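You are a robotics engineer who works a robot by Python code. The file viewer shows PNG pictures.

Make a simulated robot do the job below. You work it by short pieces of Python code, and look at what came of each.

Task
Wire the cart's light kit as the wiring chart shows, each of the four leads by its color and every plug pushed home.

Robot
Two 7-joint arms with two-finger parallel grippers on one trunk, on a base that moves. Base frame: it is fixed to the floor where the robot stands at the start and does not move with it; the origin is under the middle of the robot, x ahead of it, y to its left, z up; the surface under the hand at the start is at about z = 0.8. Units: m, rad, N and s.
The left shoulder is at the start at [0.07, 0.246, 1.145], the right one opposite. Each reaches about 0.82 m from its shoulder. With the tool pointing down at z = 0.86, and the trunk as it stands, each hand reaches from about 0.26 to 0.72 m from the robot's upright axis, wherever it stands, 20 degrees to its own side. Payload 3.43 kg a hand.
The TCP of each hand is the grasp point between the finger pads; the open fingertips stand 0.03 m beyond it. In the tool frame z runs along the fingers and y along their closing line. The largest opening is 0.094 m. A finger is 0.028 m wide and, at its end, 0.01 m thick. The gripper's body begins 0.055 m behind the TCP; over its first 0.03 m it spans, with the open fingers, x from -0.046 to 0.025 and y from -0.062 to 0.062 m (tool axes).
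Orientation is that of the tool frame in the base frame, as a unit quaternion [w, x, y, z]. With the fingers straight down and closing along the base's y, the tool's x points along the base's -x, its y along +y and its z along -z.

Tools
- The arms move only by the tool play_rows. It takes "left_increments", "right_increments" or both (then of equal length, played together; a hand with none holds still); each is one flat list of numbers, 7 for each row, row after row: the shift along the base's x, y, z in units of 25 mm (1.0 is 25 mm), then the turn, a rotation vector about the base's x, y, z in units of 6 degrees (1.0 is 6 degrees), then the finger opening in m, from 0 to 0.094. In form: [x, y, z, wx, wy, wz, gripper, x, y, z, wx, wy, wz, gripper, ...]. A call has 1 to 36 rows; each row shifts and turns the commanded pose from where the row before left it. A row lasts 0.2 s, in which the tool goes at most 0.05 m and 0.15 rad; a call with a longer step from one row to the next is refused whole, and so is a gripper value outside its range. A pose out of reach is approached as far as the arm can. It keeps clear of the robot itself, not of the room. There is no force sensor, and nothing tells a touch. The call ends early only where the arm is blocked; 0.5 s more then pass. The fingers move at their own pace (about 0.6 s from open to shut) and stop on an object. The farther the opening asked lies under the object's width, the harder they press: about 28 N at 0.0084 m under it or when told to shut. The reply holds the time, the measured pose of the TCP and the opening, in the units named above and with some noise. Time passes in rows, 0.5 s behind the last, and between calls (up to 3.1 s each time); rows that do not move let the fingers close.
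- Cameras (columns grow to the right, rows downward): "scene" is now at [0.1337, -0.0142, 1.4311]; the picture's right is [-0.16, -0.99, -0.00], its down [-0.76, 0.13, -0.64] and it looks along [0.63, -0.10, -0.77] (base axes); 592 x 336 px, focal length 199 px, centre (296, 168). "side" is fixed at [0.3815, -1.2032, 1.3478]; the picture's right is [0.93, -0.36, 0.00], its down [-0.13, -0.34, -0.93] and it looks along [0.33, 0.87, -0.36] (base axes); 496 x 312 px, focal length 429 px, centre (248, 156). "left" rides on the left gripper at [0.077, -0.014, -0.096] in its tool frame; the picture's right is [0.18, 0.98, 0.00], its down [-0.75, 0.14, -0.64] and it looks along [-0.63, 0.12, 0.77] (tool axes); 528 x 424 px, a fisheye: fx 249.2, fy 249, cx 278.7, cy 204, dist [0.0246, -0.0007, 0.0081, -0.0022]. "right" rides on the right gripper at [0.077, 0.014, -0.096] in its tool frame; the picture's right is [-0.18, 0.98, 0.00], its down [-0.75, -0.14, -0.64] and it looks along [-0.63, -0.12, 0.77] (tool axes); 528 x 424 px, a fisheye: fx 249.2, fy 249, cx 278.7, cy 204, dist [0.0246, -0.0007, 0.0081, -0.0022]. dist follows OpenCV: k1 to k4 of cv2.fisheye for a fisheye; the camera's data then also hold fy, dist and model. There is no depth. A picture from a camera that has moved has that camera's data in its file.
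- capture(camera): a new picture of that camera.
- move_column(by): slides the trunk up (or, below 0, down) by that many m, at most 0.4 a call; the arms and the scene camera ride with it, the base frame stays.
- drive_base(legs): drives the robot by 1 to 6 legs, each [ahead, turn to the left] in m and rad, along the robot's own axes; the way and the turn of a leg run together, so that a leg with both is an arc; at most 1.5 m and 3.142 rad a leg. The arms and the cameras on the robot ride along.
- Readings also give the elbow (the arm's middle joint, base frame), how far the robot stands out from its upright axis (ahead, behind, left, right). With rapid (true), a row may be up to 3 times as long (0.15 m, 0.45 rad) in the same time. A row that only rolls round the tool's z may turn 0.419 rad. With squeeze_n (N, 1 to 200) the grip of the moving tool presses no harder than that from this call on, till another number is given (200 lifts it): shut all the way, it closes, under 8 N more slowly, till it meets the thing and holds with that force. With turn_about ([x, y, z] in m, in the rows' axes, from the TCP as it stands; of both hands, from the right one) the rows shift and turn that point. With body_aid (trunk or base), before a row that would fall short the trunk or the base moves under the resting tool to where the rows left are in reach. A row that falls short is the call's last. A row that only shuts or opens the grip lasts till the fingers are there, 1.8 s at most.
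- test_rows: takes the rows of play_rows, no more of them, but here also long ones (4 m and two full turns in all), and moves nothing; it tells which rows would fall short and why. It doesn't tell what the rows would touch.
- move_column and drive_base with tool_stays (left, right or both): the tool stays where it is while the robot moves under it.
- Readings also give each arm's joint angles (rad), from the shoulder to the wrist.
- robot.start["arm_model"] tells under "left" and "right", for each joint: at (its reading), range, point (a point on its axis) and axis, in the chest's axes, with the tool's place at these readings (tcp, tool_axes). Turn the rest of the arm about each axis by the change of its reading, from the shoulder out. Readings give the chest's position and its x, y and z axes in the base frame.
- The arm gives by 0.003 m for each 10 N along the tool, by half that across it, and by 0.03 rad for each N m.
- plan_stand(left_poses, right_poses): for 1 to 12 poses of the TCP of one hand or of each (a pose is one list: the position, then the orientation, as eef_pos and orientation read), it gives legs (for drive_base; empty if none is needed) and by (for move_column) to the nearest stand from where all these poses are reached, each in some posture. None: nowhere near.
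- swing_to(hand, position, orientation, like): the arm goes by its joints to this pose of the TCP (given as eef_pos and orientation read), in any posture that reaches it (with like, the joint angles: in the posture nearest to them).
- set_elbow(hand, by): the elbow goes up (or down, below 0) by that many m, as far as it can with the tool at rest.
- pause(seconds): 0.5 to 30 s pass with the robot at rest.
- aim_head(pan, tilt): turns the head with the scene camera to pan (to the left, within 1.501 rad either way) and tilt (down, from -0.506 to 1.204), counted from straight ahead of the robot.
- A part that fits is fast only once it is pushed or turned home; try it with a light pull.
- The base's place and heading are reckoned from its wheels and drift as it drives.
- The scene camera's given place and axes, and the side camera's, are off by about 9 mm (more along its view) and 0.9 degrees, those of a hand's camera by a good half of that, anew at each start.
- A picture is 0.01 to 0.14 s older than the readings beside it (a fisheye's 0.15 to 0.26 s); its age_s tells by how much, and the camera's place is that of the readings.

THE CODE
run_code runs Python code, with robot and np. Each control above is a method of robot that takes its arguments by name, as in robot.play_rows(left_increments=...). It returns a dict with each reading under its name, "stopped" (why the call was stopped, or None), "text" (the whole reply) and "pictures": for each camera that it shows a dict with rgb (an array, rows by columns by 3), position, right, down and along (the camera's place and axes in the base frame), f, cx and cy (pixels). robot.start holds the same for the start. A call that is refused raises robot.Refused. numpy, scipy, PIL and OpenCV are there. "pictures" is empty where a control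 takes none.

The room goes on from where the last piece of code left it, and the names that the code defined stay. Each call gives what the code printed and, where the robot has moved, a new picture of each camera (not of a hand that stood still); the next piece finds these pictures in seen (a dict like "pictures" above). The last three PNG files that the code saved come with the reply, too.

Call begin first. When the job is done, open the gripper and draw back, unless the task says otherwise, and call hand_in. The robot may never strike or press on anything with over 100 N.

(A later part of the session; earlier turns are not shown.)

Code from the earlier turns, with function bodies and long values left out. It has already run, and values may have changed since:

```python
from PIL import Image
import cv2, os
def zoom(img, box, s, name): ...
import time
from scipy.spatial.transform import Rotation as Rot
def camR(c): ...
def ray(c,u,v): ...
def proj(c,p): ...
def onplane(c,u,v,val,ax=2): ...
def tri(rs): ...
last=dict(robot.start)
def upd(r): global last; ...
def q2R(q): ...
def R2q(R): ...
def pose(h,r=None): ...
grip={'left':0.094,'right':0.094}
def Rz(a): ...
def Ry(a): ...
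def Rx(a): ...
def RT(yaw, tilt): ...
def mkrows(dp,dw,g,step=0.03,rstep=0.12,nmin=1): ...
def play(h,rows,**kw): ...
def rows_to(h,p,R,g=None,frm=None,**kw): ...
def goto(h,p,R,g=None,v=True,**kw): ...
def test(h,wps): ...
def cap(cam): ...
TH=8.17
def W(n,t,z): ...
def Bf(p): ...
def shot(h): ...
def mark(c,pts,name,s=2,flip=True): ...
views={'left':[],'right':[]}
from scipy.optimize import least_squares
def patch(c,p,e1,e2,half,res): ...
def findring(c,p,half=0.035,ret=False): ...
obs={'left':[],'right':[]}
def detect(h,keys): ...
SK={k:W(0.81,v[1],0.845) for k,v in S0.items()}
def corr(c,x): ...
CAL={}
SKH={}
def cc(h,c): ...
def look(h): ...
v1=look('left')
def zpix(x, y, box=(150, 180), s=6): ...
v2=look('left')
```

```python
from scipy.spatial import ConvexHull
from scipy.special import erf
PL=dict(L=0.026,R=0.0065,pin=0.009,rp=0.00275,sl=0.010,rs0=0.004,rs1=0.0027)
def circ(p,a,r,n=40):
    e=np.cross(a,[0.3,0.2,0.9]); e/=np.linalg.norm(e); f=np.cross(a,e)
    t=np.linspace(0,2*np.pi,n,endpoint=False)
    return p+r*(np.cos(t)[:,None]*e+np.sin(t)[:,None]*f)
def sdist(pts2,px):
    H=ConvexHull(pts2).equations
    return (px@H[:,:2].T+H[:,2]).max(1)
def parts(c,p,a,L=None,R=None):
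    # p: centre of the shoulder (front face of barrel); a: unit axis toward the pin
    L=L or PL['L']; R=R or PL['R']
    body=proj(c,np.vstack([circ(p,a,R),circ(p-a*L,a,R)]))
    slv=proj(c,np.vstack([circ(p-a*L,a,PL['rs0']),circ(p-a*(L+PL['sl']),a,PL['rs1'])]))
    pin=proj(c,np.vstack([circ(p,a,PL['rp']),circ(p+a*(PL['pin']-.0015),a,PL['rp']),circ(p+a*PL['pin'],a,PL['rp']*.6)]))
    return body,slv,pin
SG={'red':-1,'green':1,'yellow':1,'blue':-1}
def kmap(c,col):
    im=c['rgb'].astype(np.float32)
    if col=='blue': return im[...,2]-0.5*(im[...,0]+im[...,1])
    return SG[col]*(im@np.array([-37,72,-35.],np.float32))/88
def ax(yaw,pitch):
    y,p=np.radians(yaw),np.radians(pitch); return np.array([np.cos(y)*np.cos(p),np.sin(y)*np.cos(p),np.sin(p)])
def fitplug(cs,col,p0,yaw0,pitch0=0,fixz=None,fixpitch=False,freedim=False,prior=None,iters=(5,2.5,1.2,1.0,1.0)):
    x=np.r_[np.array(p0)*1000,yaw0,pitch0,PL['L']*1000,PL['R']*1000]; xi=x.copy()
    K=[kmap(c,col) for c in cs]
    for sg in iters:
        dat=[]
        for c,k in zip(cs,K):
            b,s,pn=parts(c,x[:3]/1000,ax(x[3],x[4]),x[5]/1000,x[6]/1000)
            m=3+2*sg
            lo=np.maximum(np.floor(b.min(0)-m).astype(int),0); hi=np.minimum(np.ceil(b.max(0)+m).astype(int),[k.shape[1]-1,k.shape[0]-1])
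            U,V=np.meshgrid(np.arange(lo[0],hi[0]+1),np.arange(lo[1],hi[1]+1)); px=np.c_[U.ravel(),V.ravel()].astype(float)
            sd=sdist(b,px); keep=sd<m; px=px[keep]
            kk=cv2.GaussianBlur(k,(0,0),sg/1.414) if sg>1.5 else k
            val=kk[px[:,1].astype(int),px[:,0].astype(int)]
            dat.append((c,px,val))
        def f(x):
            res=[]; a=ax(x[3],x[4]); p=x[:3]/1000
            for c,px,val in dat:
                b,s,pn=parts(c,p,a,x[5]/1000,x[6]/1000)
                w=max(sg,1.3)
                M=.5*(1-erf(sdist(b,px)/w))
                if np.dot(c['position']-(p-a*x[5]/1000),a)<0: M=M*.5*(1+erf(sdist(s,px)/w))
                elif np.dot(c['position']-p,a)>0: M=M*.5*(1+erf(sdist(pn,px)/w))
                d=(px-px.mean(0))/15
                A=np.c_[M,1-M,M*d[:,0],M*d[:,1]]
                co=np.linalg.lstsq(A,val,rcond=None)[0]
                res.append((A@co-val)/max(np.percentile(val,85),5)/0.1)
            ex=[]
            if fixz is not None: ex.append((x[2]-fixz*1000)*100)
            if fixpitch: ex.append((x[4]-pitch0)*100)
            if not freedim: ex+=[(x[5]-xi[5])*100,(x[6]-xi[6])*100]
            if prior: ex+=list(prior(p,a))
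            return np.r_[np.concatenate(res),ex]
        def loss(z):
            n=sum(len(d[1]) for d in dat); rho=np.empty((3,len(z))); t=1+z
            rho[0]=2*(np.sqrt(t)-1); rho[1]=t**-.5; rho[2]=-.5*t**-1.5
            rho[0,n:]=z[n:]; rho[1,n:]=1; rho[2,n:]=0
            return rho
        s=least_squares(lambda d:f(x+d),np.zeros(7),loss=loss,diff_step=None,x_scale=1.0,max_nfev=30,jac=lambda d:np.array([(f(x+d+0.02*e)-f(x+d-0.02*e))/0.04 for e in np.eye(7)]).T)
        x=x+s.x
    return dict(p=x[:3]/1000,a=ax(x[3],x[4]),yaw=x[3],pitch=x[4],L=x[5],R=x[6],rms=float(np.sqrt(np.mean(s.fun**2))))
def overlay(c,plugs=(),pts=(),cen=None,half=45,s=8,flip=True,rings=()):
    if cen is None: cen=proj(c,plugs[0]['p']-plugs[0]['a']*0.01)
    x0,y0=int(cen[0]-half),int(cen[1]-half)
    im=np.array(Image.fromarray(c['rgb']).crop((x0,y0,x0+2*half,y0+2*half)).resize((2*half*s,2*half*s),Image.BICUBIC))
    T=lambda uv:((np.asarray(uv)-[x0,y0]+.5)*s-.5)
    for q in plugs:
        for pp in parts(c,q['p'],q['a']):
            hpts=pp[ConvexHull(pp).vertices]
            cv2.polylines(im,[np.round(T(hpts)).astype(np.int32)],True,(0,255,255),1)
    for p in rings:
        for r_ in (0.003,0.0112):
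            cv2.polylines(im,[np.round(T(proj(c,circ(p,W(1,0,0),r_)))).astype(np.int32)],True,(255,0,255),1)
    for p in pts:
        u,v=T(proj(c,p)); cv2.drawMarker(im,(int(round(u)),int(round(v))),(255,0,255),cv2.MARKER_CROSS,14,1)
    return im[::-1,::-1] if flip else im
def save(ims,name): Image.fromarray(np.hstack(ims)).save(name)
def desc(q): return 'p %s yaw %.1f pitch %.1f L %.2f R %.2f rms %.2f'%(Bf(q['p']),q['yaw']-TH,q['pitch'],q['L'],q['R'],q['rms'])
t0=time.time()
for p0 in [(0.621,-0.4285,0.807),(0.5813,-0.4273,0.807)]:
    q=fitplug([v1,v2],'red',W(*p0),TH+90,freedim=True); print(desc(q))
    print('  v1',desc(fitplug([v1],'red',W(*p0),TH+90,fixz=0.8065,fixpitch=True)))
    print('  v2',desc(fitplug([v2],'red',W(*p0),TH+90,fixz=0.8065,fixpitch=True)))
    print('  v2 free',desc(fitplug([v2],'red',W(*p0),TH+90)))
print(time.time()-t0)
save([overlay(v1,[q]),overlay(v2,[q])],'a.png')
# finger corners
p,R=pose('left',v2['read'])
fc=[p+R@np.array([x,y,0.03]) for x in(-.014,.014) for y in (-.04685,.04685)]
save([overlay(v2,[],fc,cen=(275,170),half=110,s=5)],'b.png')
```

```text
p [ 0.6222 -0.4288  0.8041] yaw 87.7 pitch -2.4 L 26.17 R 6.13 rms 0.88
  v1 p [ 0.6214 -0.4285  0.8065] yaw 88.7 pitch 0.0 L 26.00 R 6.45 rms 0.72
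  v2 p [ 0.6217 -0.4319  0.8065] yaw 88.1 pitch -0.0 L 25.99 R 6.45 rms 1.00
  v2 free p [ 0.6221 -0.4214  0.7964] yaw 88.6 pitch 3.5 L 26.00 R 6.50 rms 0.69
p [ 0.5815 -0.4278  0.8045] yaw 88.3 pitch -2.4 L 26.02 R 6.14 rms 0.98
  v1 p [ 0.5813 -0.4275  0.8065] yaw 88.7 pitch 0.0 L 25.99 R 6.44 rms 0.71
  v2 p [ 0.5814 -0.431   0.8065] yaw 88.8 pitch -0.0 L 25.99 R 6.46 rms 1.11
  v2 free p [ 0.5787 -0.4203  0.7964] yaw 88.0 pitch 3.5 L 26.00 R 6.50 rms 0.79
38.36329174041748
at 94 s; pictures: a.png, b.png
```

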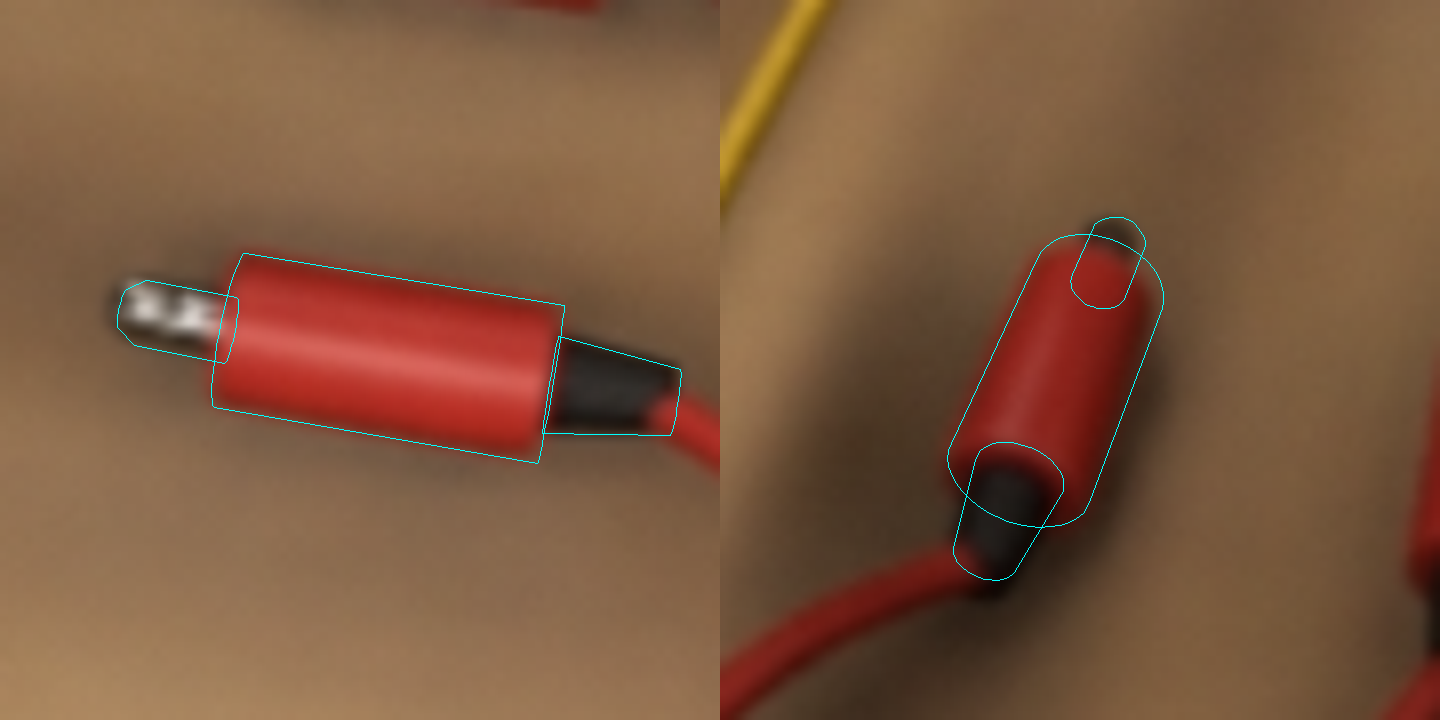

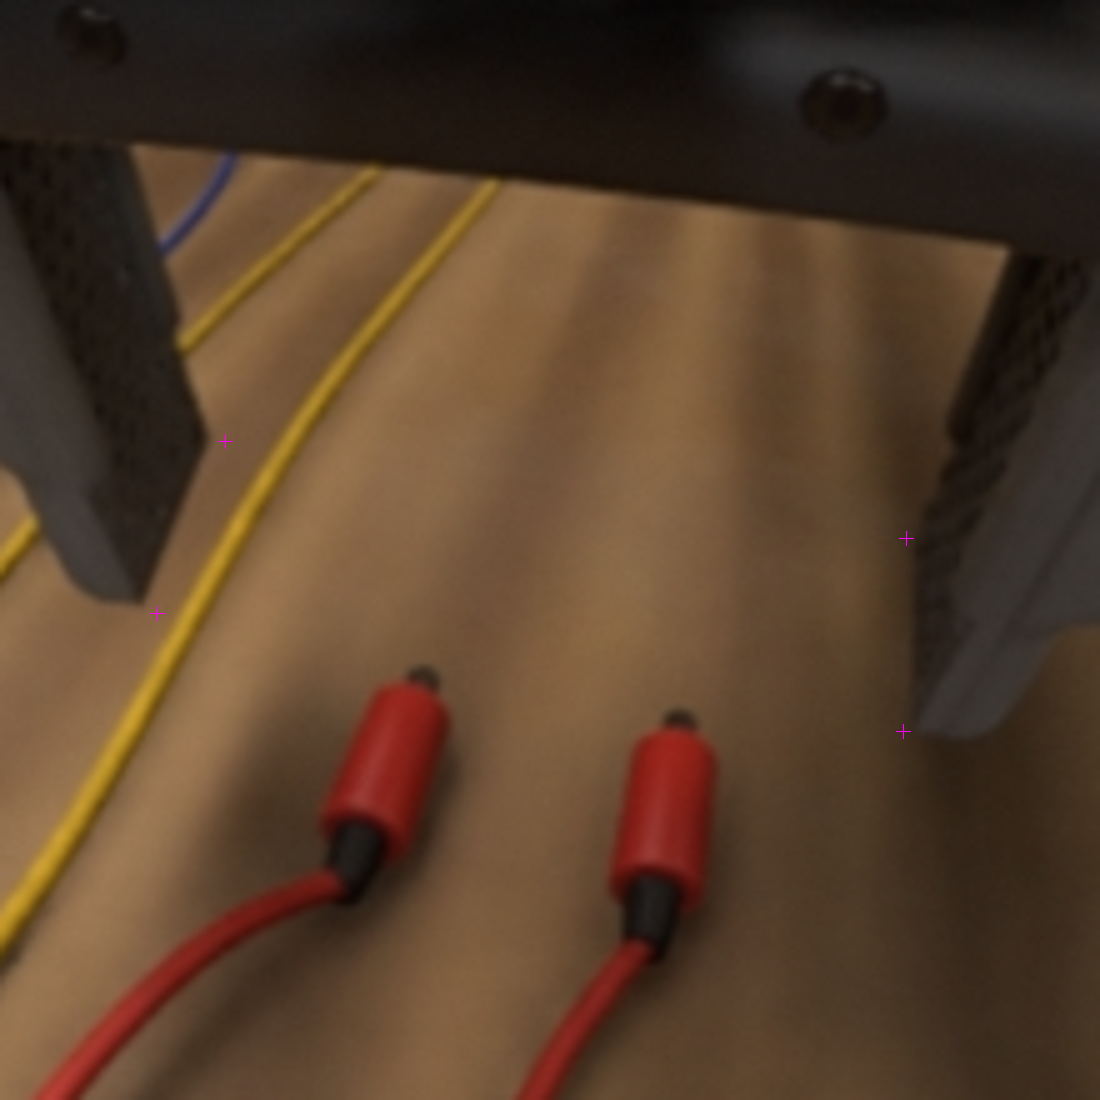

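```python
PL.update(R=0.0061,pin=0.0095,rs0=0.0037,rs1=0.0025,sl=0.0105)
ZP=0.805
def fine(h,p,R,tol=0.0004,atol=0.25,n=4,v=True):
    for i in range(n):
        p1,R1=pose(h)
        if np.linalg.norm(p1-p)<tol and np.degrees(Rot.from_matrix(R1@R.T).magnitude())<atol: break
        r=goto(h,p,R,v=False)
        if r['stopped']: break
    p1,R1=pose(h)
    if v: print(h,'fine',i,'at',Bf(p1),'err mm',Bf(p1-p)*1000,'deg',np.degrees(Rot.from_matrix(R1@R.T).as_rotvec()))
def grasp_pose(q,tilt,margin=0.003,clear=0.001):
    al=np.radians(tilt); a=ax(q['yaw'],0)
    s=0.03*np.sin(al)+0.014*np.cos(al)+margin
    p=q['p']-a*s; p[2]=ZP-0.006+clear+0.03*np.cos(al)+0.014*np.sin(al)
    return p,RT(q['yaw'],tilt)
q=fitplug([v1,v2],'red',W(0.622,-0.4288,0.805),TH+88,fixpitch=True,iters=(1.2,1.0)); print(desc(q))
pg,Rg=grasp_pose(q,12)
goto('left',pg+[0,0,0.02],Rg,g=0.03); fine('left',pg+[0,0,0.02],Rg)
v3=look('left')
q3=fitplug([v3],'red',q['p'],q['yaw'],fixz=ZP,fixpitch=True,iters=(2.5,1.0,1.0)); print(desc(q3))
q4=fitplug([v1,v2,v3],'red',q['p'],q['yaw'],fixpitch=True,iters=(1.0,)); print(desc(q4))
save([overlay(v3,[q3],half=60)],'a.png')
```

```text
p [ 0.6221 -0.4287  0.8046] yaw 88.1 pitch -0.0 L 26.00 R 6.10 rms 0.89
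left at [ 0.6806 -0.3578  0.853 ] err mm [1.3485 0.9666 0.7448] deg [-0.0589  0.0869 -0.118 ] gap 0.0304
left fine 3 at [ 0.6212 -0.4521  0.8522] err mm [-0.2115 -0.4074 -0.0552] deg [ 0.1109  0.0877 -0.0341]
p [ 0.6208 -0.4308  0.805 ] yaw 88.8 pitch -0.0 L 25.99 R 6.09 rms 0.72
p [ 0.6217 -0.4293  0.8048] yaw 87.8 pitch -0.0 L 25.99 R 6.09 rms 1.18
at 98 s; pictures: scene, left, side, a.png
```

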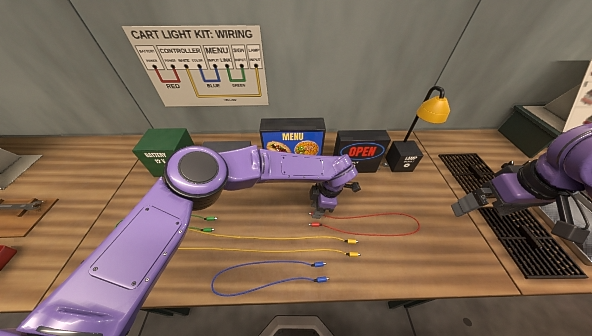

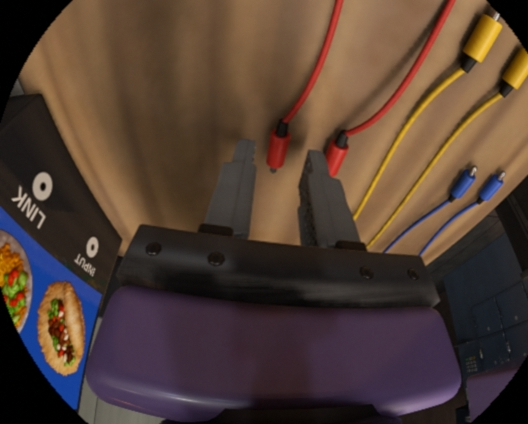

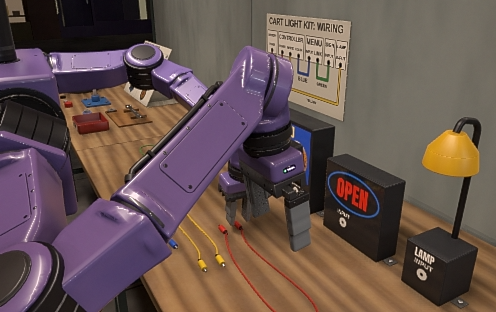

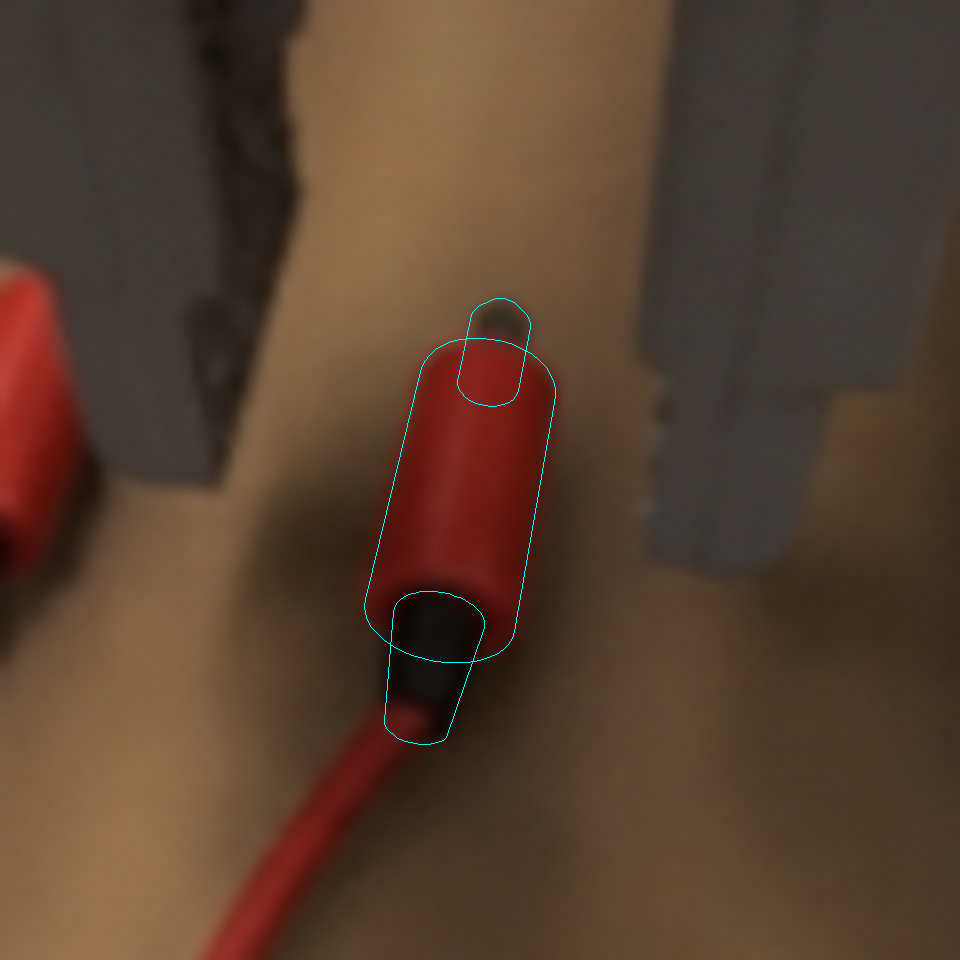

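```python
def rel(h,dp,n=1,dw=(0,0,0),g=None,**kw):
    if g is not None: grip[h]=g
    return play(h,mkrows(np.array(dp,float),np.array(dw,float),grip[h],nmin=n),**kw)
q=dict(q4); q['p']=W(0.6212,-0.430,0.805); q['yaw']=TH+88.3
pg,Rg=grasp_pose(q,12)
goto('left',pg+[0,0,0.004],Rg,step=0.006); fine('left',pg+[0,0,0.004],Rg)
for i in range(7):
    rel('left',[0,0,-0.001]); p,R=pose('left'); print(i,Bf(p-pg)*1000,np.degrees(Rot.from_matrix(R@Rg.T).as_rotvec()),last['left_joint angles'],last['stopped'])
    if i>=2 and p[2]-pg[2]>0.003-0.001*i+0.0012: break
```

```text
left at [ 0.6796 -0.3585  0.835 ] err mm [ 1.0131  1.6421 -1.2552] deg [ 0.1408 -0.2928  0.2689] gap 0.0304
left fine 3 at [ 0.6193 -0.4517  0.8364] err mm [-1.2247  1.2286  0.1448] deg [-0.1149 -0.3537 -0.0691]
0 [-2.0034  0.027   2.2448] [-0.0392 -0.1159  0.0407] [1.637, -0.166, 1.07, 1.154, 1.314, 1.592, -0.778] None
1 [-1.8054 -0.0014  2.4448] [-0.1151 -0.2009  0.0328] [1.637, -0.166, 1.07, 1.152, 1.314, 1.593, -0.78] None
2 [-2.0171  0.6351  1.8448] [-0.1151 -0.2009  0.0328] [1.635, -0.164, 1.07, 1.154, 1.312, 1.59, -0.778] None
3 [-0.5465  0.323  -0.4552] [-0.1151 -0.2009  0.0328] [1.632, -0.166, 1.068, 1.147, 1.312, 1.588, -0.782] None
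4 [-0.4049  0.6057 -0.4552] [-0.1151 -0.2009  0.0328] [1.632, -0.166, 1.068, 1.147, 1.312, 1.588, -0.78] None
5 [-0.3059  0.5915 -0.4552] [-0.1151 -0.2009  0.0328] [1.63, -0.166, 1.068, 1.143, 1.312, 1.588, -0.784] None
at 105 s; pictures: scene, left, side
```

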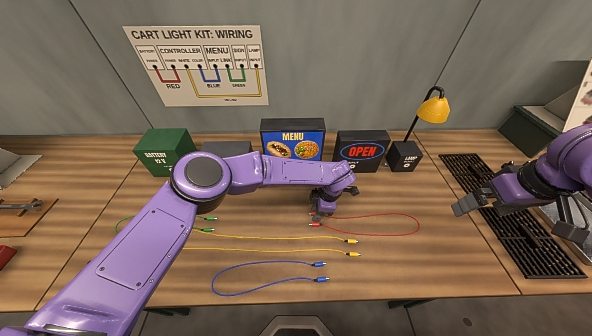

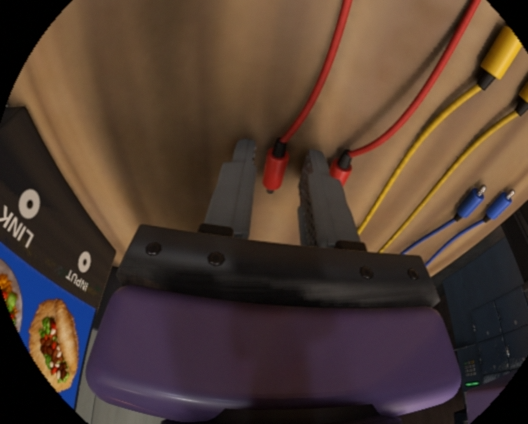

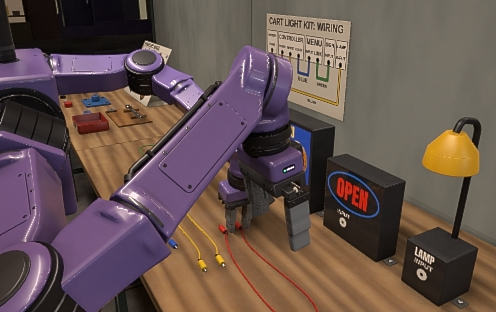

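```python
def track(c0,c1,uv,half=22):
    u,v=int(uv[0]),int(uv[1])
    g0=cv2.GaussianBlur(kmap(c0,'red'),(0,0),1); g1=cv2.GaussianBlur(kmap(c1,'red'),(0,0),1)
    T=g0[v-half:v+half,u-half:u+half].copy(); w=np.array([[1,0,u-half],[0,1,v-half]],np.float32)
    _,w=cv2.findTransformECC(T,g1,w,cv2.MOTION_TRANSLATION,(3,100,1e-6),None,1)
    return w[:,2]-[u-half,v-half]
c0=look('left')
for i in range(10):
    rel('left',[0,0,0.0005]); c1=look('left'); p,R=pose('left'); print(i,Bf(p-pg)*1000,track(c0,c1,(275,168)),proj(c1,q['p']-q['a']*.013)-proj(c0,q['p']-q['a']*.013))
```

```text
0 [-0.4049  0.6057 -0.4552] [-0.2083 -0.0661] [-0.3018 -0.0461]
1 [-0.5039  0.62   -0.4552] [-0.2332 -0.1062] [-0.2804 -0.0249]
2 [-0.5039  0.62   -0.4552] [-0.2254 -0.0715] [-0.2954 -0.0114]
3 [-1.0694  0.9032 -0.4552] [-1.7045 -0.1983] [-2.9844  0.1385]
4 [-1.0694  0.9032 -0.4552] [-1.7264 -0.213 ] [-2.861   0.1594]
5 [-2.1724  0.9605  0.2448] [-1.6907 -0.9284] [ 0.6421 -0.4546]
6 [-2.1582  1.0595  0.1448] [-1.5905 -0.9194] [ 0.5942 -0.3595]
7 [-0.6602 -0.4689  2.2448] [-1.428  -1.6858] [-0.0366 -1.463 ]
8 [-0.6602 -0.4689  2.2448] [-1.5007 -1.6227] [-0.0582 -1.4768]
9 [-1.3374  1.8509  2.7448] [-0.9629 -3.5713] [ 0.3487 -3.2072]
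at 114 s; pictures: scene, side
```

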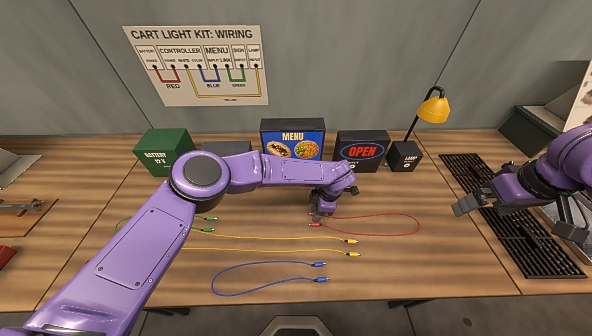

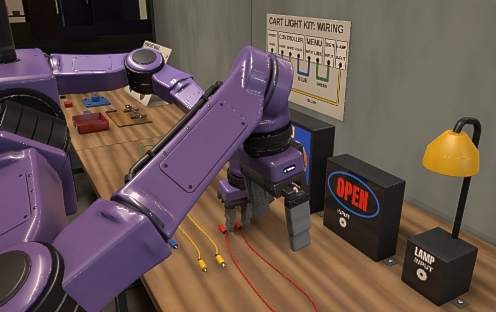

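```python
rel('left',[0,0,-0.0035],n=2)
p,R=pose('left'); print(Bf(p-pg)*1000)
def toolcam(h,c):
    # the calibrated camera in the tool frame
    return TC[h]|{'rgb':c['rgb']}
TC={}
for h in ['left','right']:
    ps=[];Rs=[]
    for c in views[h]:
        c2=cc(h,c); p_,R_=pose(h,c['read']); ps.append(R_.T@(c2['position']-p_)); Rs.append(R_.T@camR(c2))
    Rm=Rot.from_matrix(Rs).mean().as_matrix()
    TC[h]={k:c[k] for k in ('f','fy','cx','cy','dist','model')}|dict(position=np.mean(ps,0),right=Rm[:,0],down=Rm[:,1],along=Rm[:,2])
    print(h,TC[h]['position'],np.std(ps,0))
def campose(h,c):
    # TCP pose implied by a calibrated picture
    R=camR(c)@camR(TC[h]).T; return c['position']-R@TC[h]['position'],R
cb=look('left')
rel('left',[0,0,0],n=1,g=0.018)
r=rel('left',[0,0,0],n=4,g=0.0,squeeze_n=200); print(r['left_finger_gap'])
ca=look('left')
r=rel('left',[0,0,0.04],n=6); print(r['left_finger_gap'])
cl=look('left')
save([overlay(c,cen=(277,168),half=40,s=6) for c in (cb,ca,cl)],'a.png')
```

```text
[-2.1014  1.4555  0.2448]
left [ 0.078  -0.0116 -0.1052] [0.0005 0.0005 0.0009]
right [ 0.0731  0.0115 -0.094 ] [0.0008 0.001  0.0007]
0.0116
0.0116
at 120 s; pictures: scene, left, side, a.png
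```

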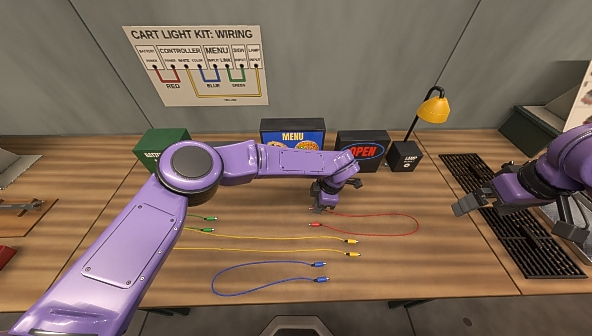

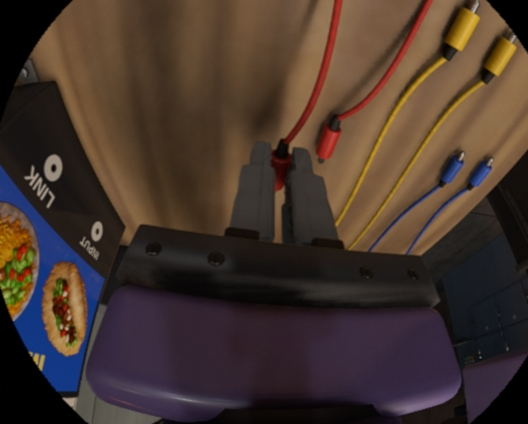

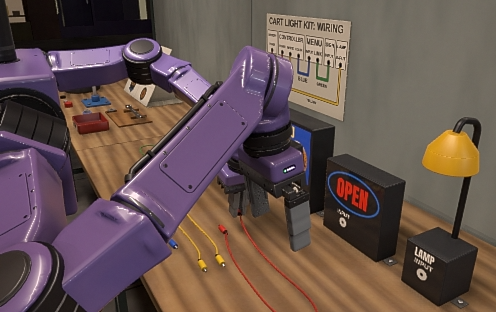

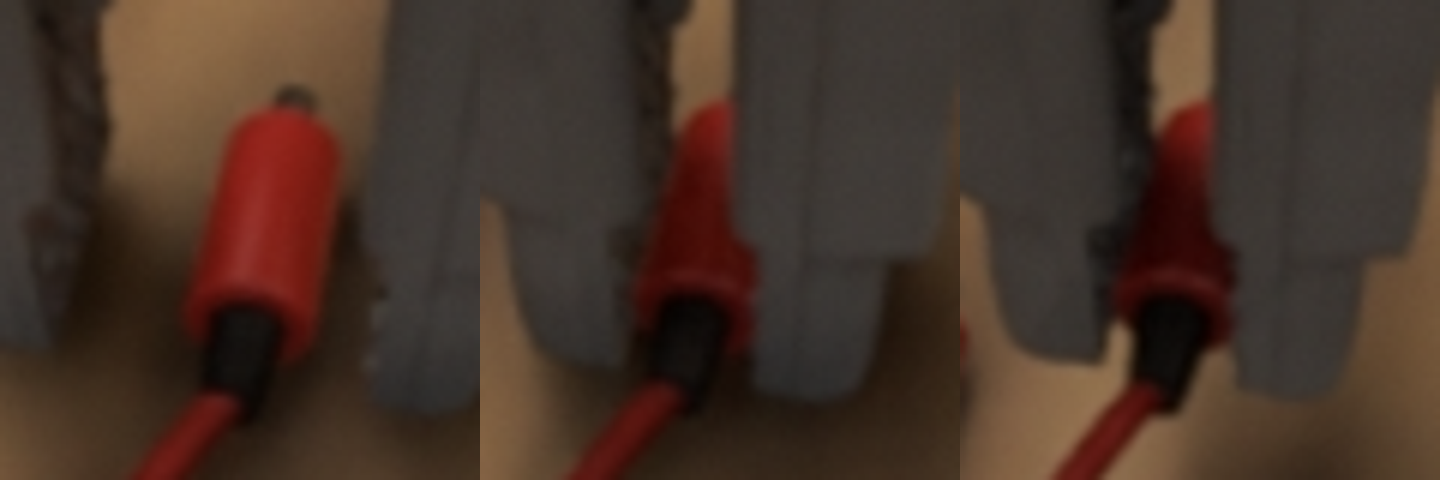

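```python
SK={k:W(0.805,t,0.8447) for k,t in dict(bat=0.105,c1=-0.045,c2=-0.105,c3=-0.165,m1=-0.3205,m2=-0.421,sign=-0.606,lamp=-0.825).items()}
def inhand(h,c,col,q):
    f=fitplug([c],col,q['p'],q['yaw'],fixz=ZP,fixpitch=True,iters=(2.5,1.0,1.0)); p,R=campose(h,c)
    pt=R.T@(f['p']-p); at=R.T@f['a']; print('in tool',pt*1000,at,'rms',f['rms'])
    pt[1]=0; at[1]=0; at/=np.linalg.norm(at)
    return dict(p=pt,a=at)
G=inhand('left',cb,'red',q)
def ins_pose(G,k,gap,dt=0,dz=0):
    # TCP pose with the pin's tip `gap` short of the socket face
    tilt=np.degrees(np.arctan2(G['a'][2],-G['a'][0])); R=RT(TH,tilt)
    sh=SK[k]+W(-gap-PL['pin'],dt,dz)
    return sh-R@G['p'],R
pi,Ri=ins_pose(G,'c1',0.03); print(Bf(pi),Ri@G['a'])
goto('left',W(0.68,-0.33,0.885),RT(TH+70,12),step=0.02)
goto('left',W(0.71,-0.12,0.885),RT(TH+25,12),step=0.02,rstep=0.08)
goto('left',pi,Ri,step=0.015,rstep=0.08)
print(last['left_finger_gap'],last['left_joint angles'],last['left_elbow'])
print(test('right',[(W(0.6,-0.45,0.98),RT(TH+40,25)),(W(0.72,-0.22,0.89),RT(TH+72,35))]))
```

```text
in tool [-17.4071  -0.2943  32.0859] [-0.9784  0.0081  0.2068] rms 0.7536567612223469
[ 0.7418 -0.045   0.8725] [ 0.9899  0.1421 -0.    ]
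left at [ 0.7209 -0.229   0.8847] err mm [ 0.905   1.0155 -0.3   ] deg [-0.0289 -0.165   0.2292] gap 0.0116
left at [ 0.7197 -0.0176  0.887 ] err mm [-0.1473  0.2835  2.    ] deg [ 0.2086  0.2006 -0.0618] gap 0.0116
left at [0.7405 0.0601 0.8706] err mm [-0.2007 -0.7794 -1.8933] deg [-0.2725 -0.0565 -0.0114] gap 0.0116
0.0116 [1.904, 0.88, 0.829, 1.497, 1.426, 1.096, -2.868] [0.4064, 0.1368, 1.1963]
every row is in reach
at 127 s; pictures: scene, left, side
```

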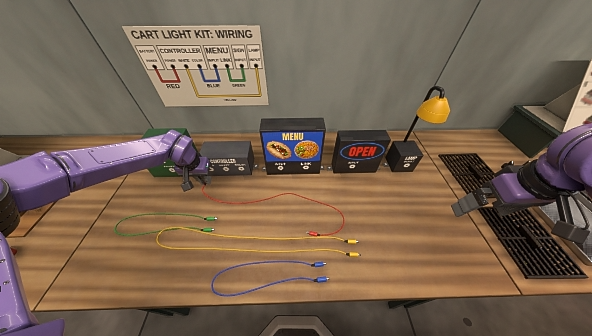

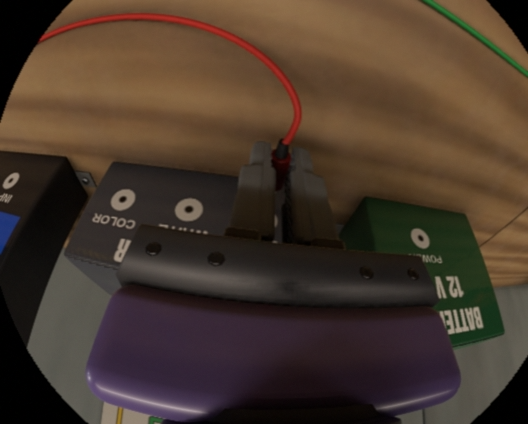

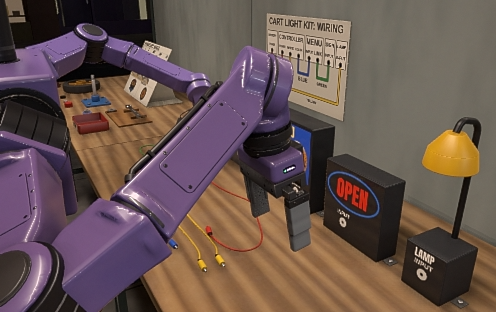

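```python
goto('right',W(0.6,-0.45,0.98),RT(TH+40,25))
goto('right',W(0.70,-0.20,0.88),RT(TH+65,40),step=0.02)
cr=look('right'); cl=look('left')
def held(h,G,c):
    p,R=campose(h,c); return dict(p=p+R@G['p'],a=R@G['a'])
qh=held('left',G,cl)
save([overlay(cr,[qh],rings=[SK['c1']],half=55,s=7),overlay(cl,[qh],rings=[SK['c1'],SK['c2']],cen=(240,190),half=77,s=5)],'a.png')
print(last['right_elbow'])
```

```text
right at [ 0.6581 -0.358   0.9818] err mm [0.2397 2.1664 1.8   ] deg [-0.0485 -0.3516  0.1666] gap 0.0941
right at [ 0.7238 -0.0979  0.8789] err mm [ 2.4823  0.5927 -1.1   ] deg [-0.274   0.2205 -0.0645] gap 0.0941
[0.5719, -0.5131, 1.1309]
at 135 s; pictures: scene, right, side, a.png
```

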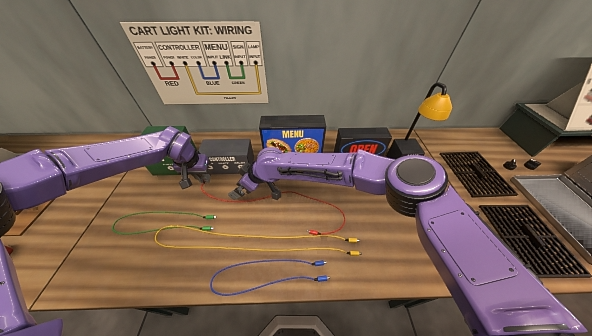

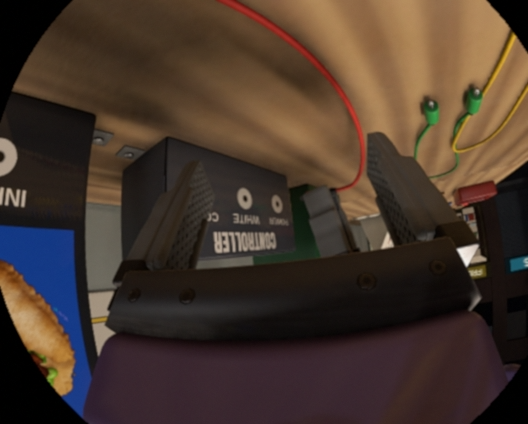

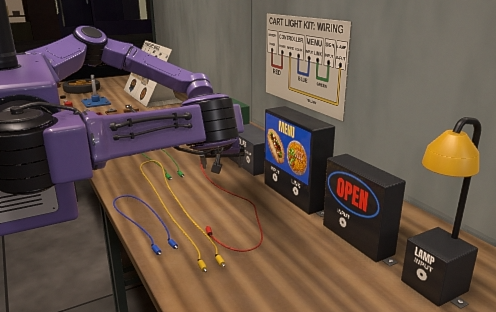

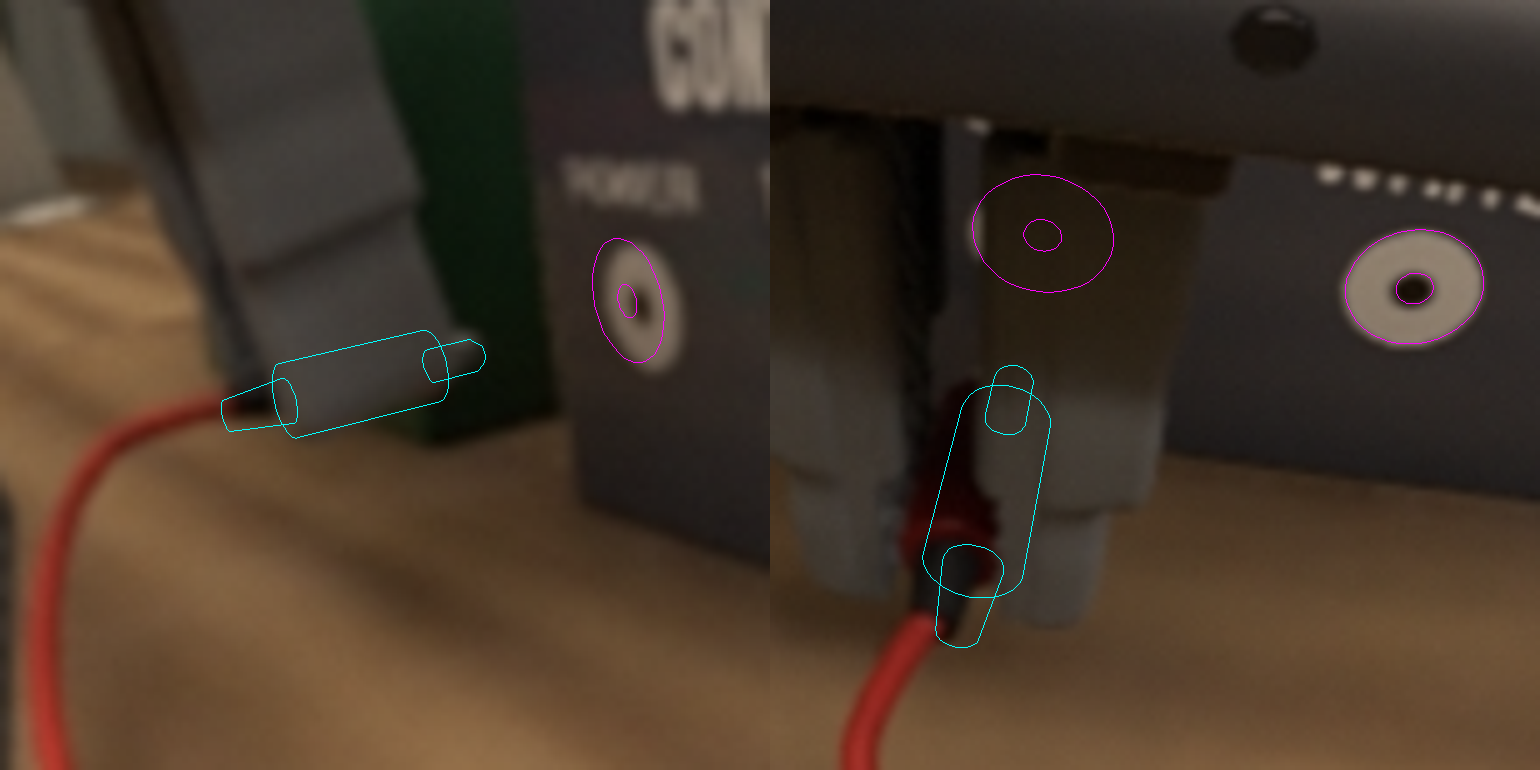

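```python
def fcorn(g): return [np.array([x,y,0.03]) for x in(-.014,.014) for y in (-g/2,g/2)]
save([overlay(toolcam('left',v2),[],fcorn(0.0937),cen=(275,170),half=100,s=4),overlay(toolcam('left',cb),[],fcorn(0.0304),cen=(277,168),half=50,s=8)],'a.png')
save([overlay(toolcam('left',ca),[G],fcorn(0.0116),cen=(277,168),half=50,s=8),overlay(toolcam('right',views['right'][0]),[],fcorn(0.0941),cen=(285,170),half=100,s=4)],'b.png')
for c in [v1,v2,v3,cb,ca,cl]:
    p,R=pose('left',c['read']); p2,R2=campose('left',c); print(R.T@(p2-p)*1000,np.degrees(Rot.from_matrix(R.T@R2).as_rotvec()))
```

```text
[ 1.2873 -0.8423  0.1296] [-0.1811  0.0061  0.0489]
[ 1.041  -2.1033 -0.8026] [-0.1147 -0.0755  0.0018]
[ 0.1241 -1.2155  1.4718] [-0.0319  0.0819  0.0361]
[ 0.5772 -0.8906 -0.4175] [ 0.0194 -0.0693  0.1806]
[ 0.553  -0.8728 -0.4629] [-0.0723  0.0127  0.1163]
[ 1.4714 -0.0742  1.4966] [ 0.0756 -0.0978 -0.1137]
at 135 s; pictures: a.png, b.png
```

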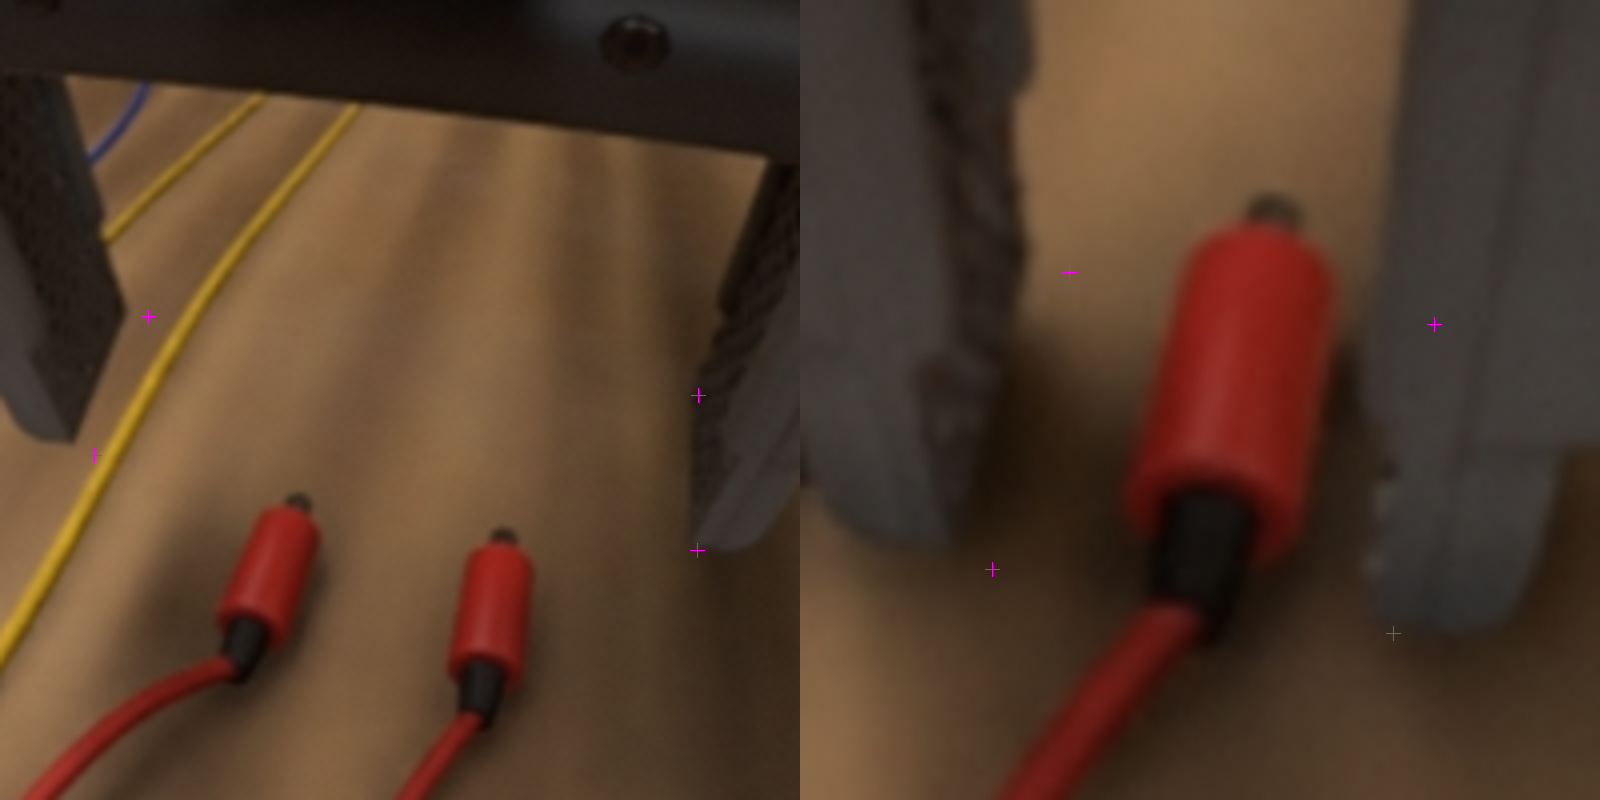

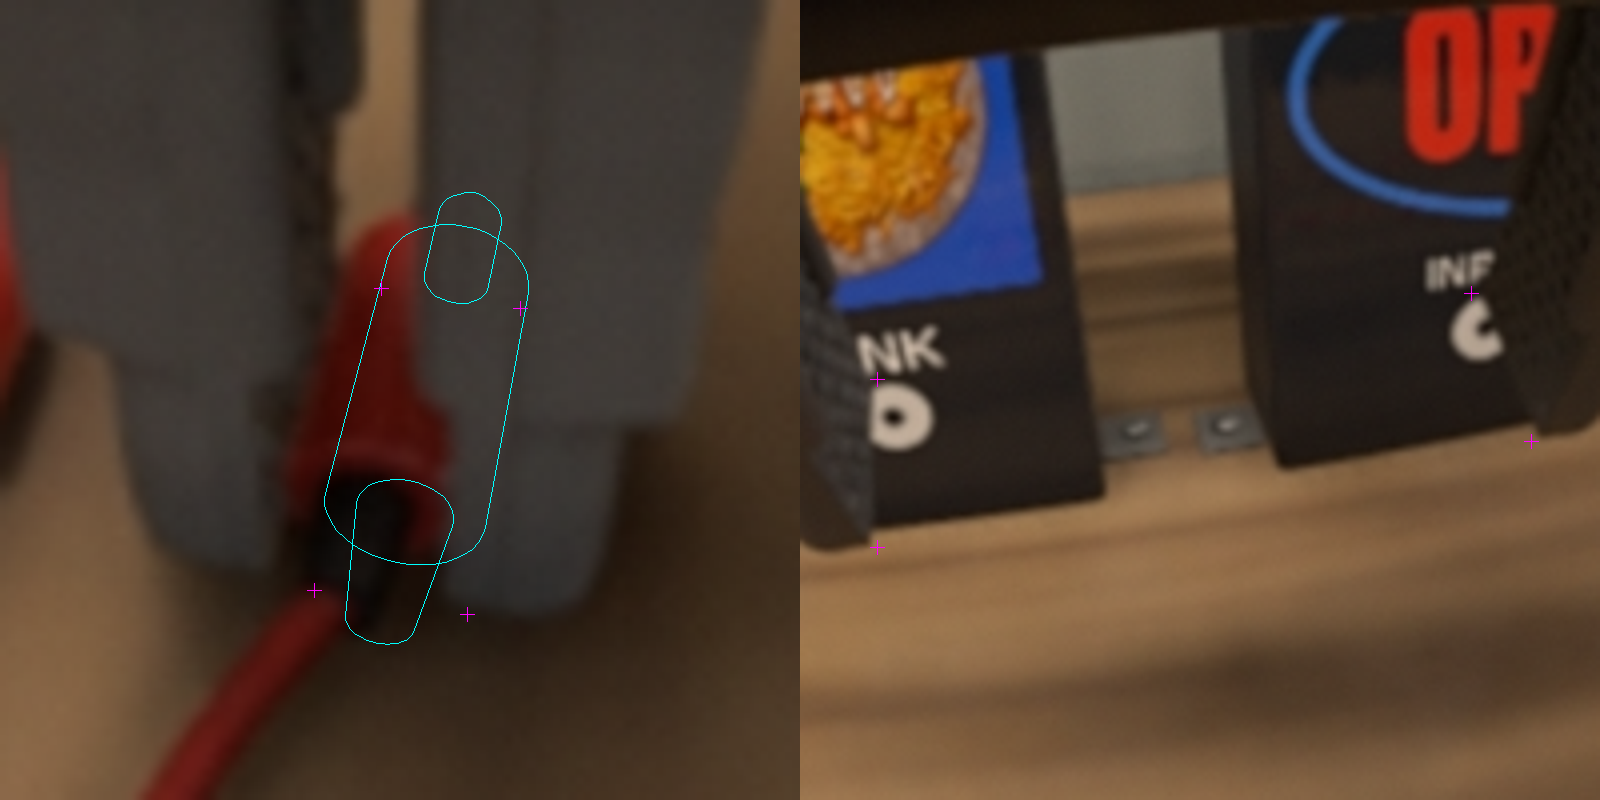

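```python
G['p'][1]=0.0023
def refine_cam(c,keys,sig=(0.0015,0.003),v=True):
    ob=[]
    for k in keys:
        u,v_=proj(c,SK[k])
        if not(25<u<503 and 20<v_<400): continue
        d=findring(c,SK[k],half=0.022)
        if d['score']>0.8 and d['rms']<0.07: ob.append((k,d['uv']))
    def f(x):
        c2=corr(c,x)
        return np.r_[np.concatenate([(proj(c2,SK[k])-uv)/0.2 for k,uv in ob]) if ob else [],x[:3]/sig[0],x[3:]/sig[1]]
    s=least_squares(f,np.zeros(6),x_scale=0.001)
    if v: print('  cam fix',[k for k,_ in ob],Bf(camR(c)@s.x[:3])*1000,np.degrees(s.x[3:]),'res px',np.round(s.fun[:2*len(ob)]*0.2,2))
    return corr(c,s.x)
def tiperr(h,G,c,k):
    q=held(h,G,c); tip=q['p']+q['a']*PL['pin']; e=Bf(tip-SK[k])*1000
    a=Bf(q['a']); print('  tip - socket (n,t,z) mm',e,'yaw %.1f pitch %.1f'%(np.degrees(np.arctan2(a[1],a[0])),np.degrees(np.arcsin(a[2]))))
    return e,q
cl=refine_cam(cl,['bat','c2','c3','m1']); e,qh=tiperr('left',G,cl,'c1')
rel('left',W(-8-e[0],-e[1],-e[2])/1000,n=3)
print(test('right',[(W(0.725,-0.17,0.875),RT(TH+82,45))]))
goto('right',W(0.725,-0.17,0.875),RT(TH+82,45),g=0.07,step=0.01,rstep=0.06)
cl=refine_cam(look('left'),['bat','c2','c3','m1']); e,qh=tiperr('left',G,cl,'c1')
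cr=refine_cam(look('right'),['c1','c2','c3','m1'])
save([overlay(cr,[qh],rings=[SK['c1']],half=35,s=11),overlay(cl,[qh],rings=[SK['c1'],SK['c2']],half=35,s=11)],'a.png')
```

```text
cam fix ['bat', 'c2', 'c3'] [ 0.5148 -0.2214  0.2303] [-0.0401 -0.028   0.1891] res px [-0.02  0.06  0.02 -0.   -0.01 -0.04]
  tip - socket (n,t,z) mm [-29.877    1.8551  -2.6981] yaw -0.1 pitch 0.1
every row is in reach
right at [ 0.74   -0.0651  0.8756] err mm [-1.8006  0.1444  0.6   ] deg [ 0.1524  0.0751 -0.139 ] gap 0.0699
  cam fix ['bat', 'c2'] [ 0.1323  0.8107 -0.568 ] [-0.0013  0.027   0.1035] res px [-0.01  0.03  0.02 -0.03]
  tip - socket (n,t,z) mm [-7.2528  0.4204  0.5512] yaw 0.1 pitch 0.1
  cam fix ['c3'] [-1.1241  1.5422  1.3249] [-0.0468  0.0748 -0.0142] res px [0.02 0.02]
at 139 s; pictures: scene, right, left, side, a.png
```

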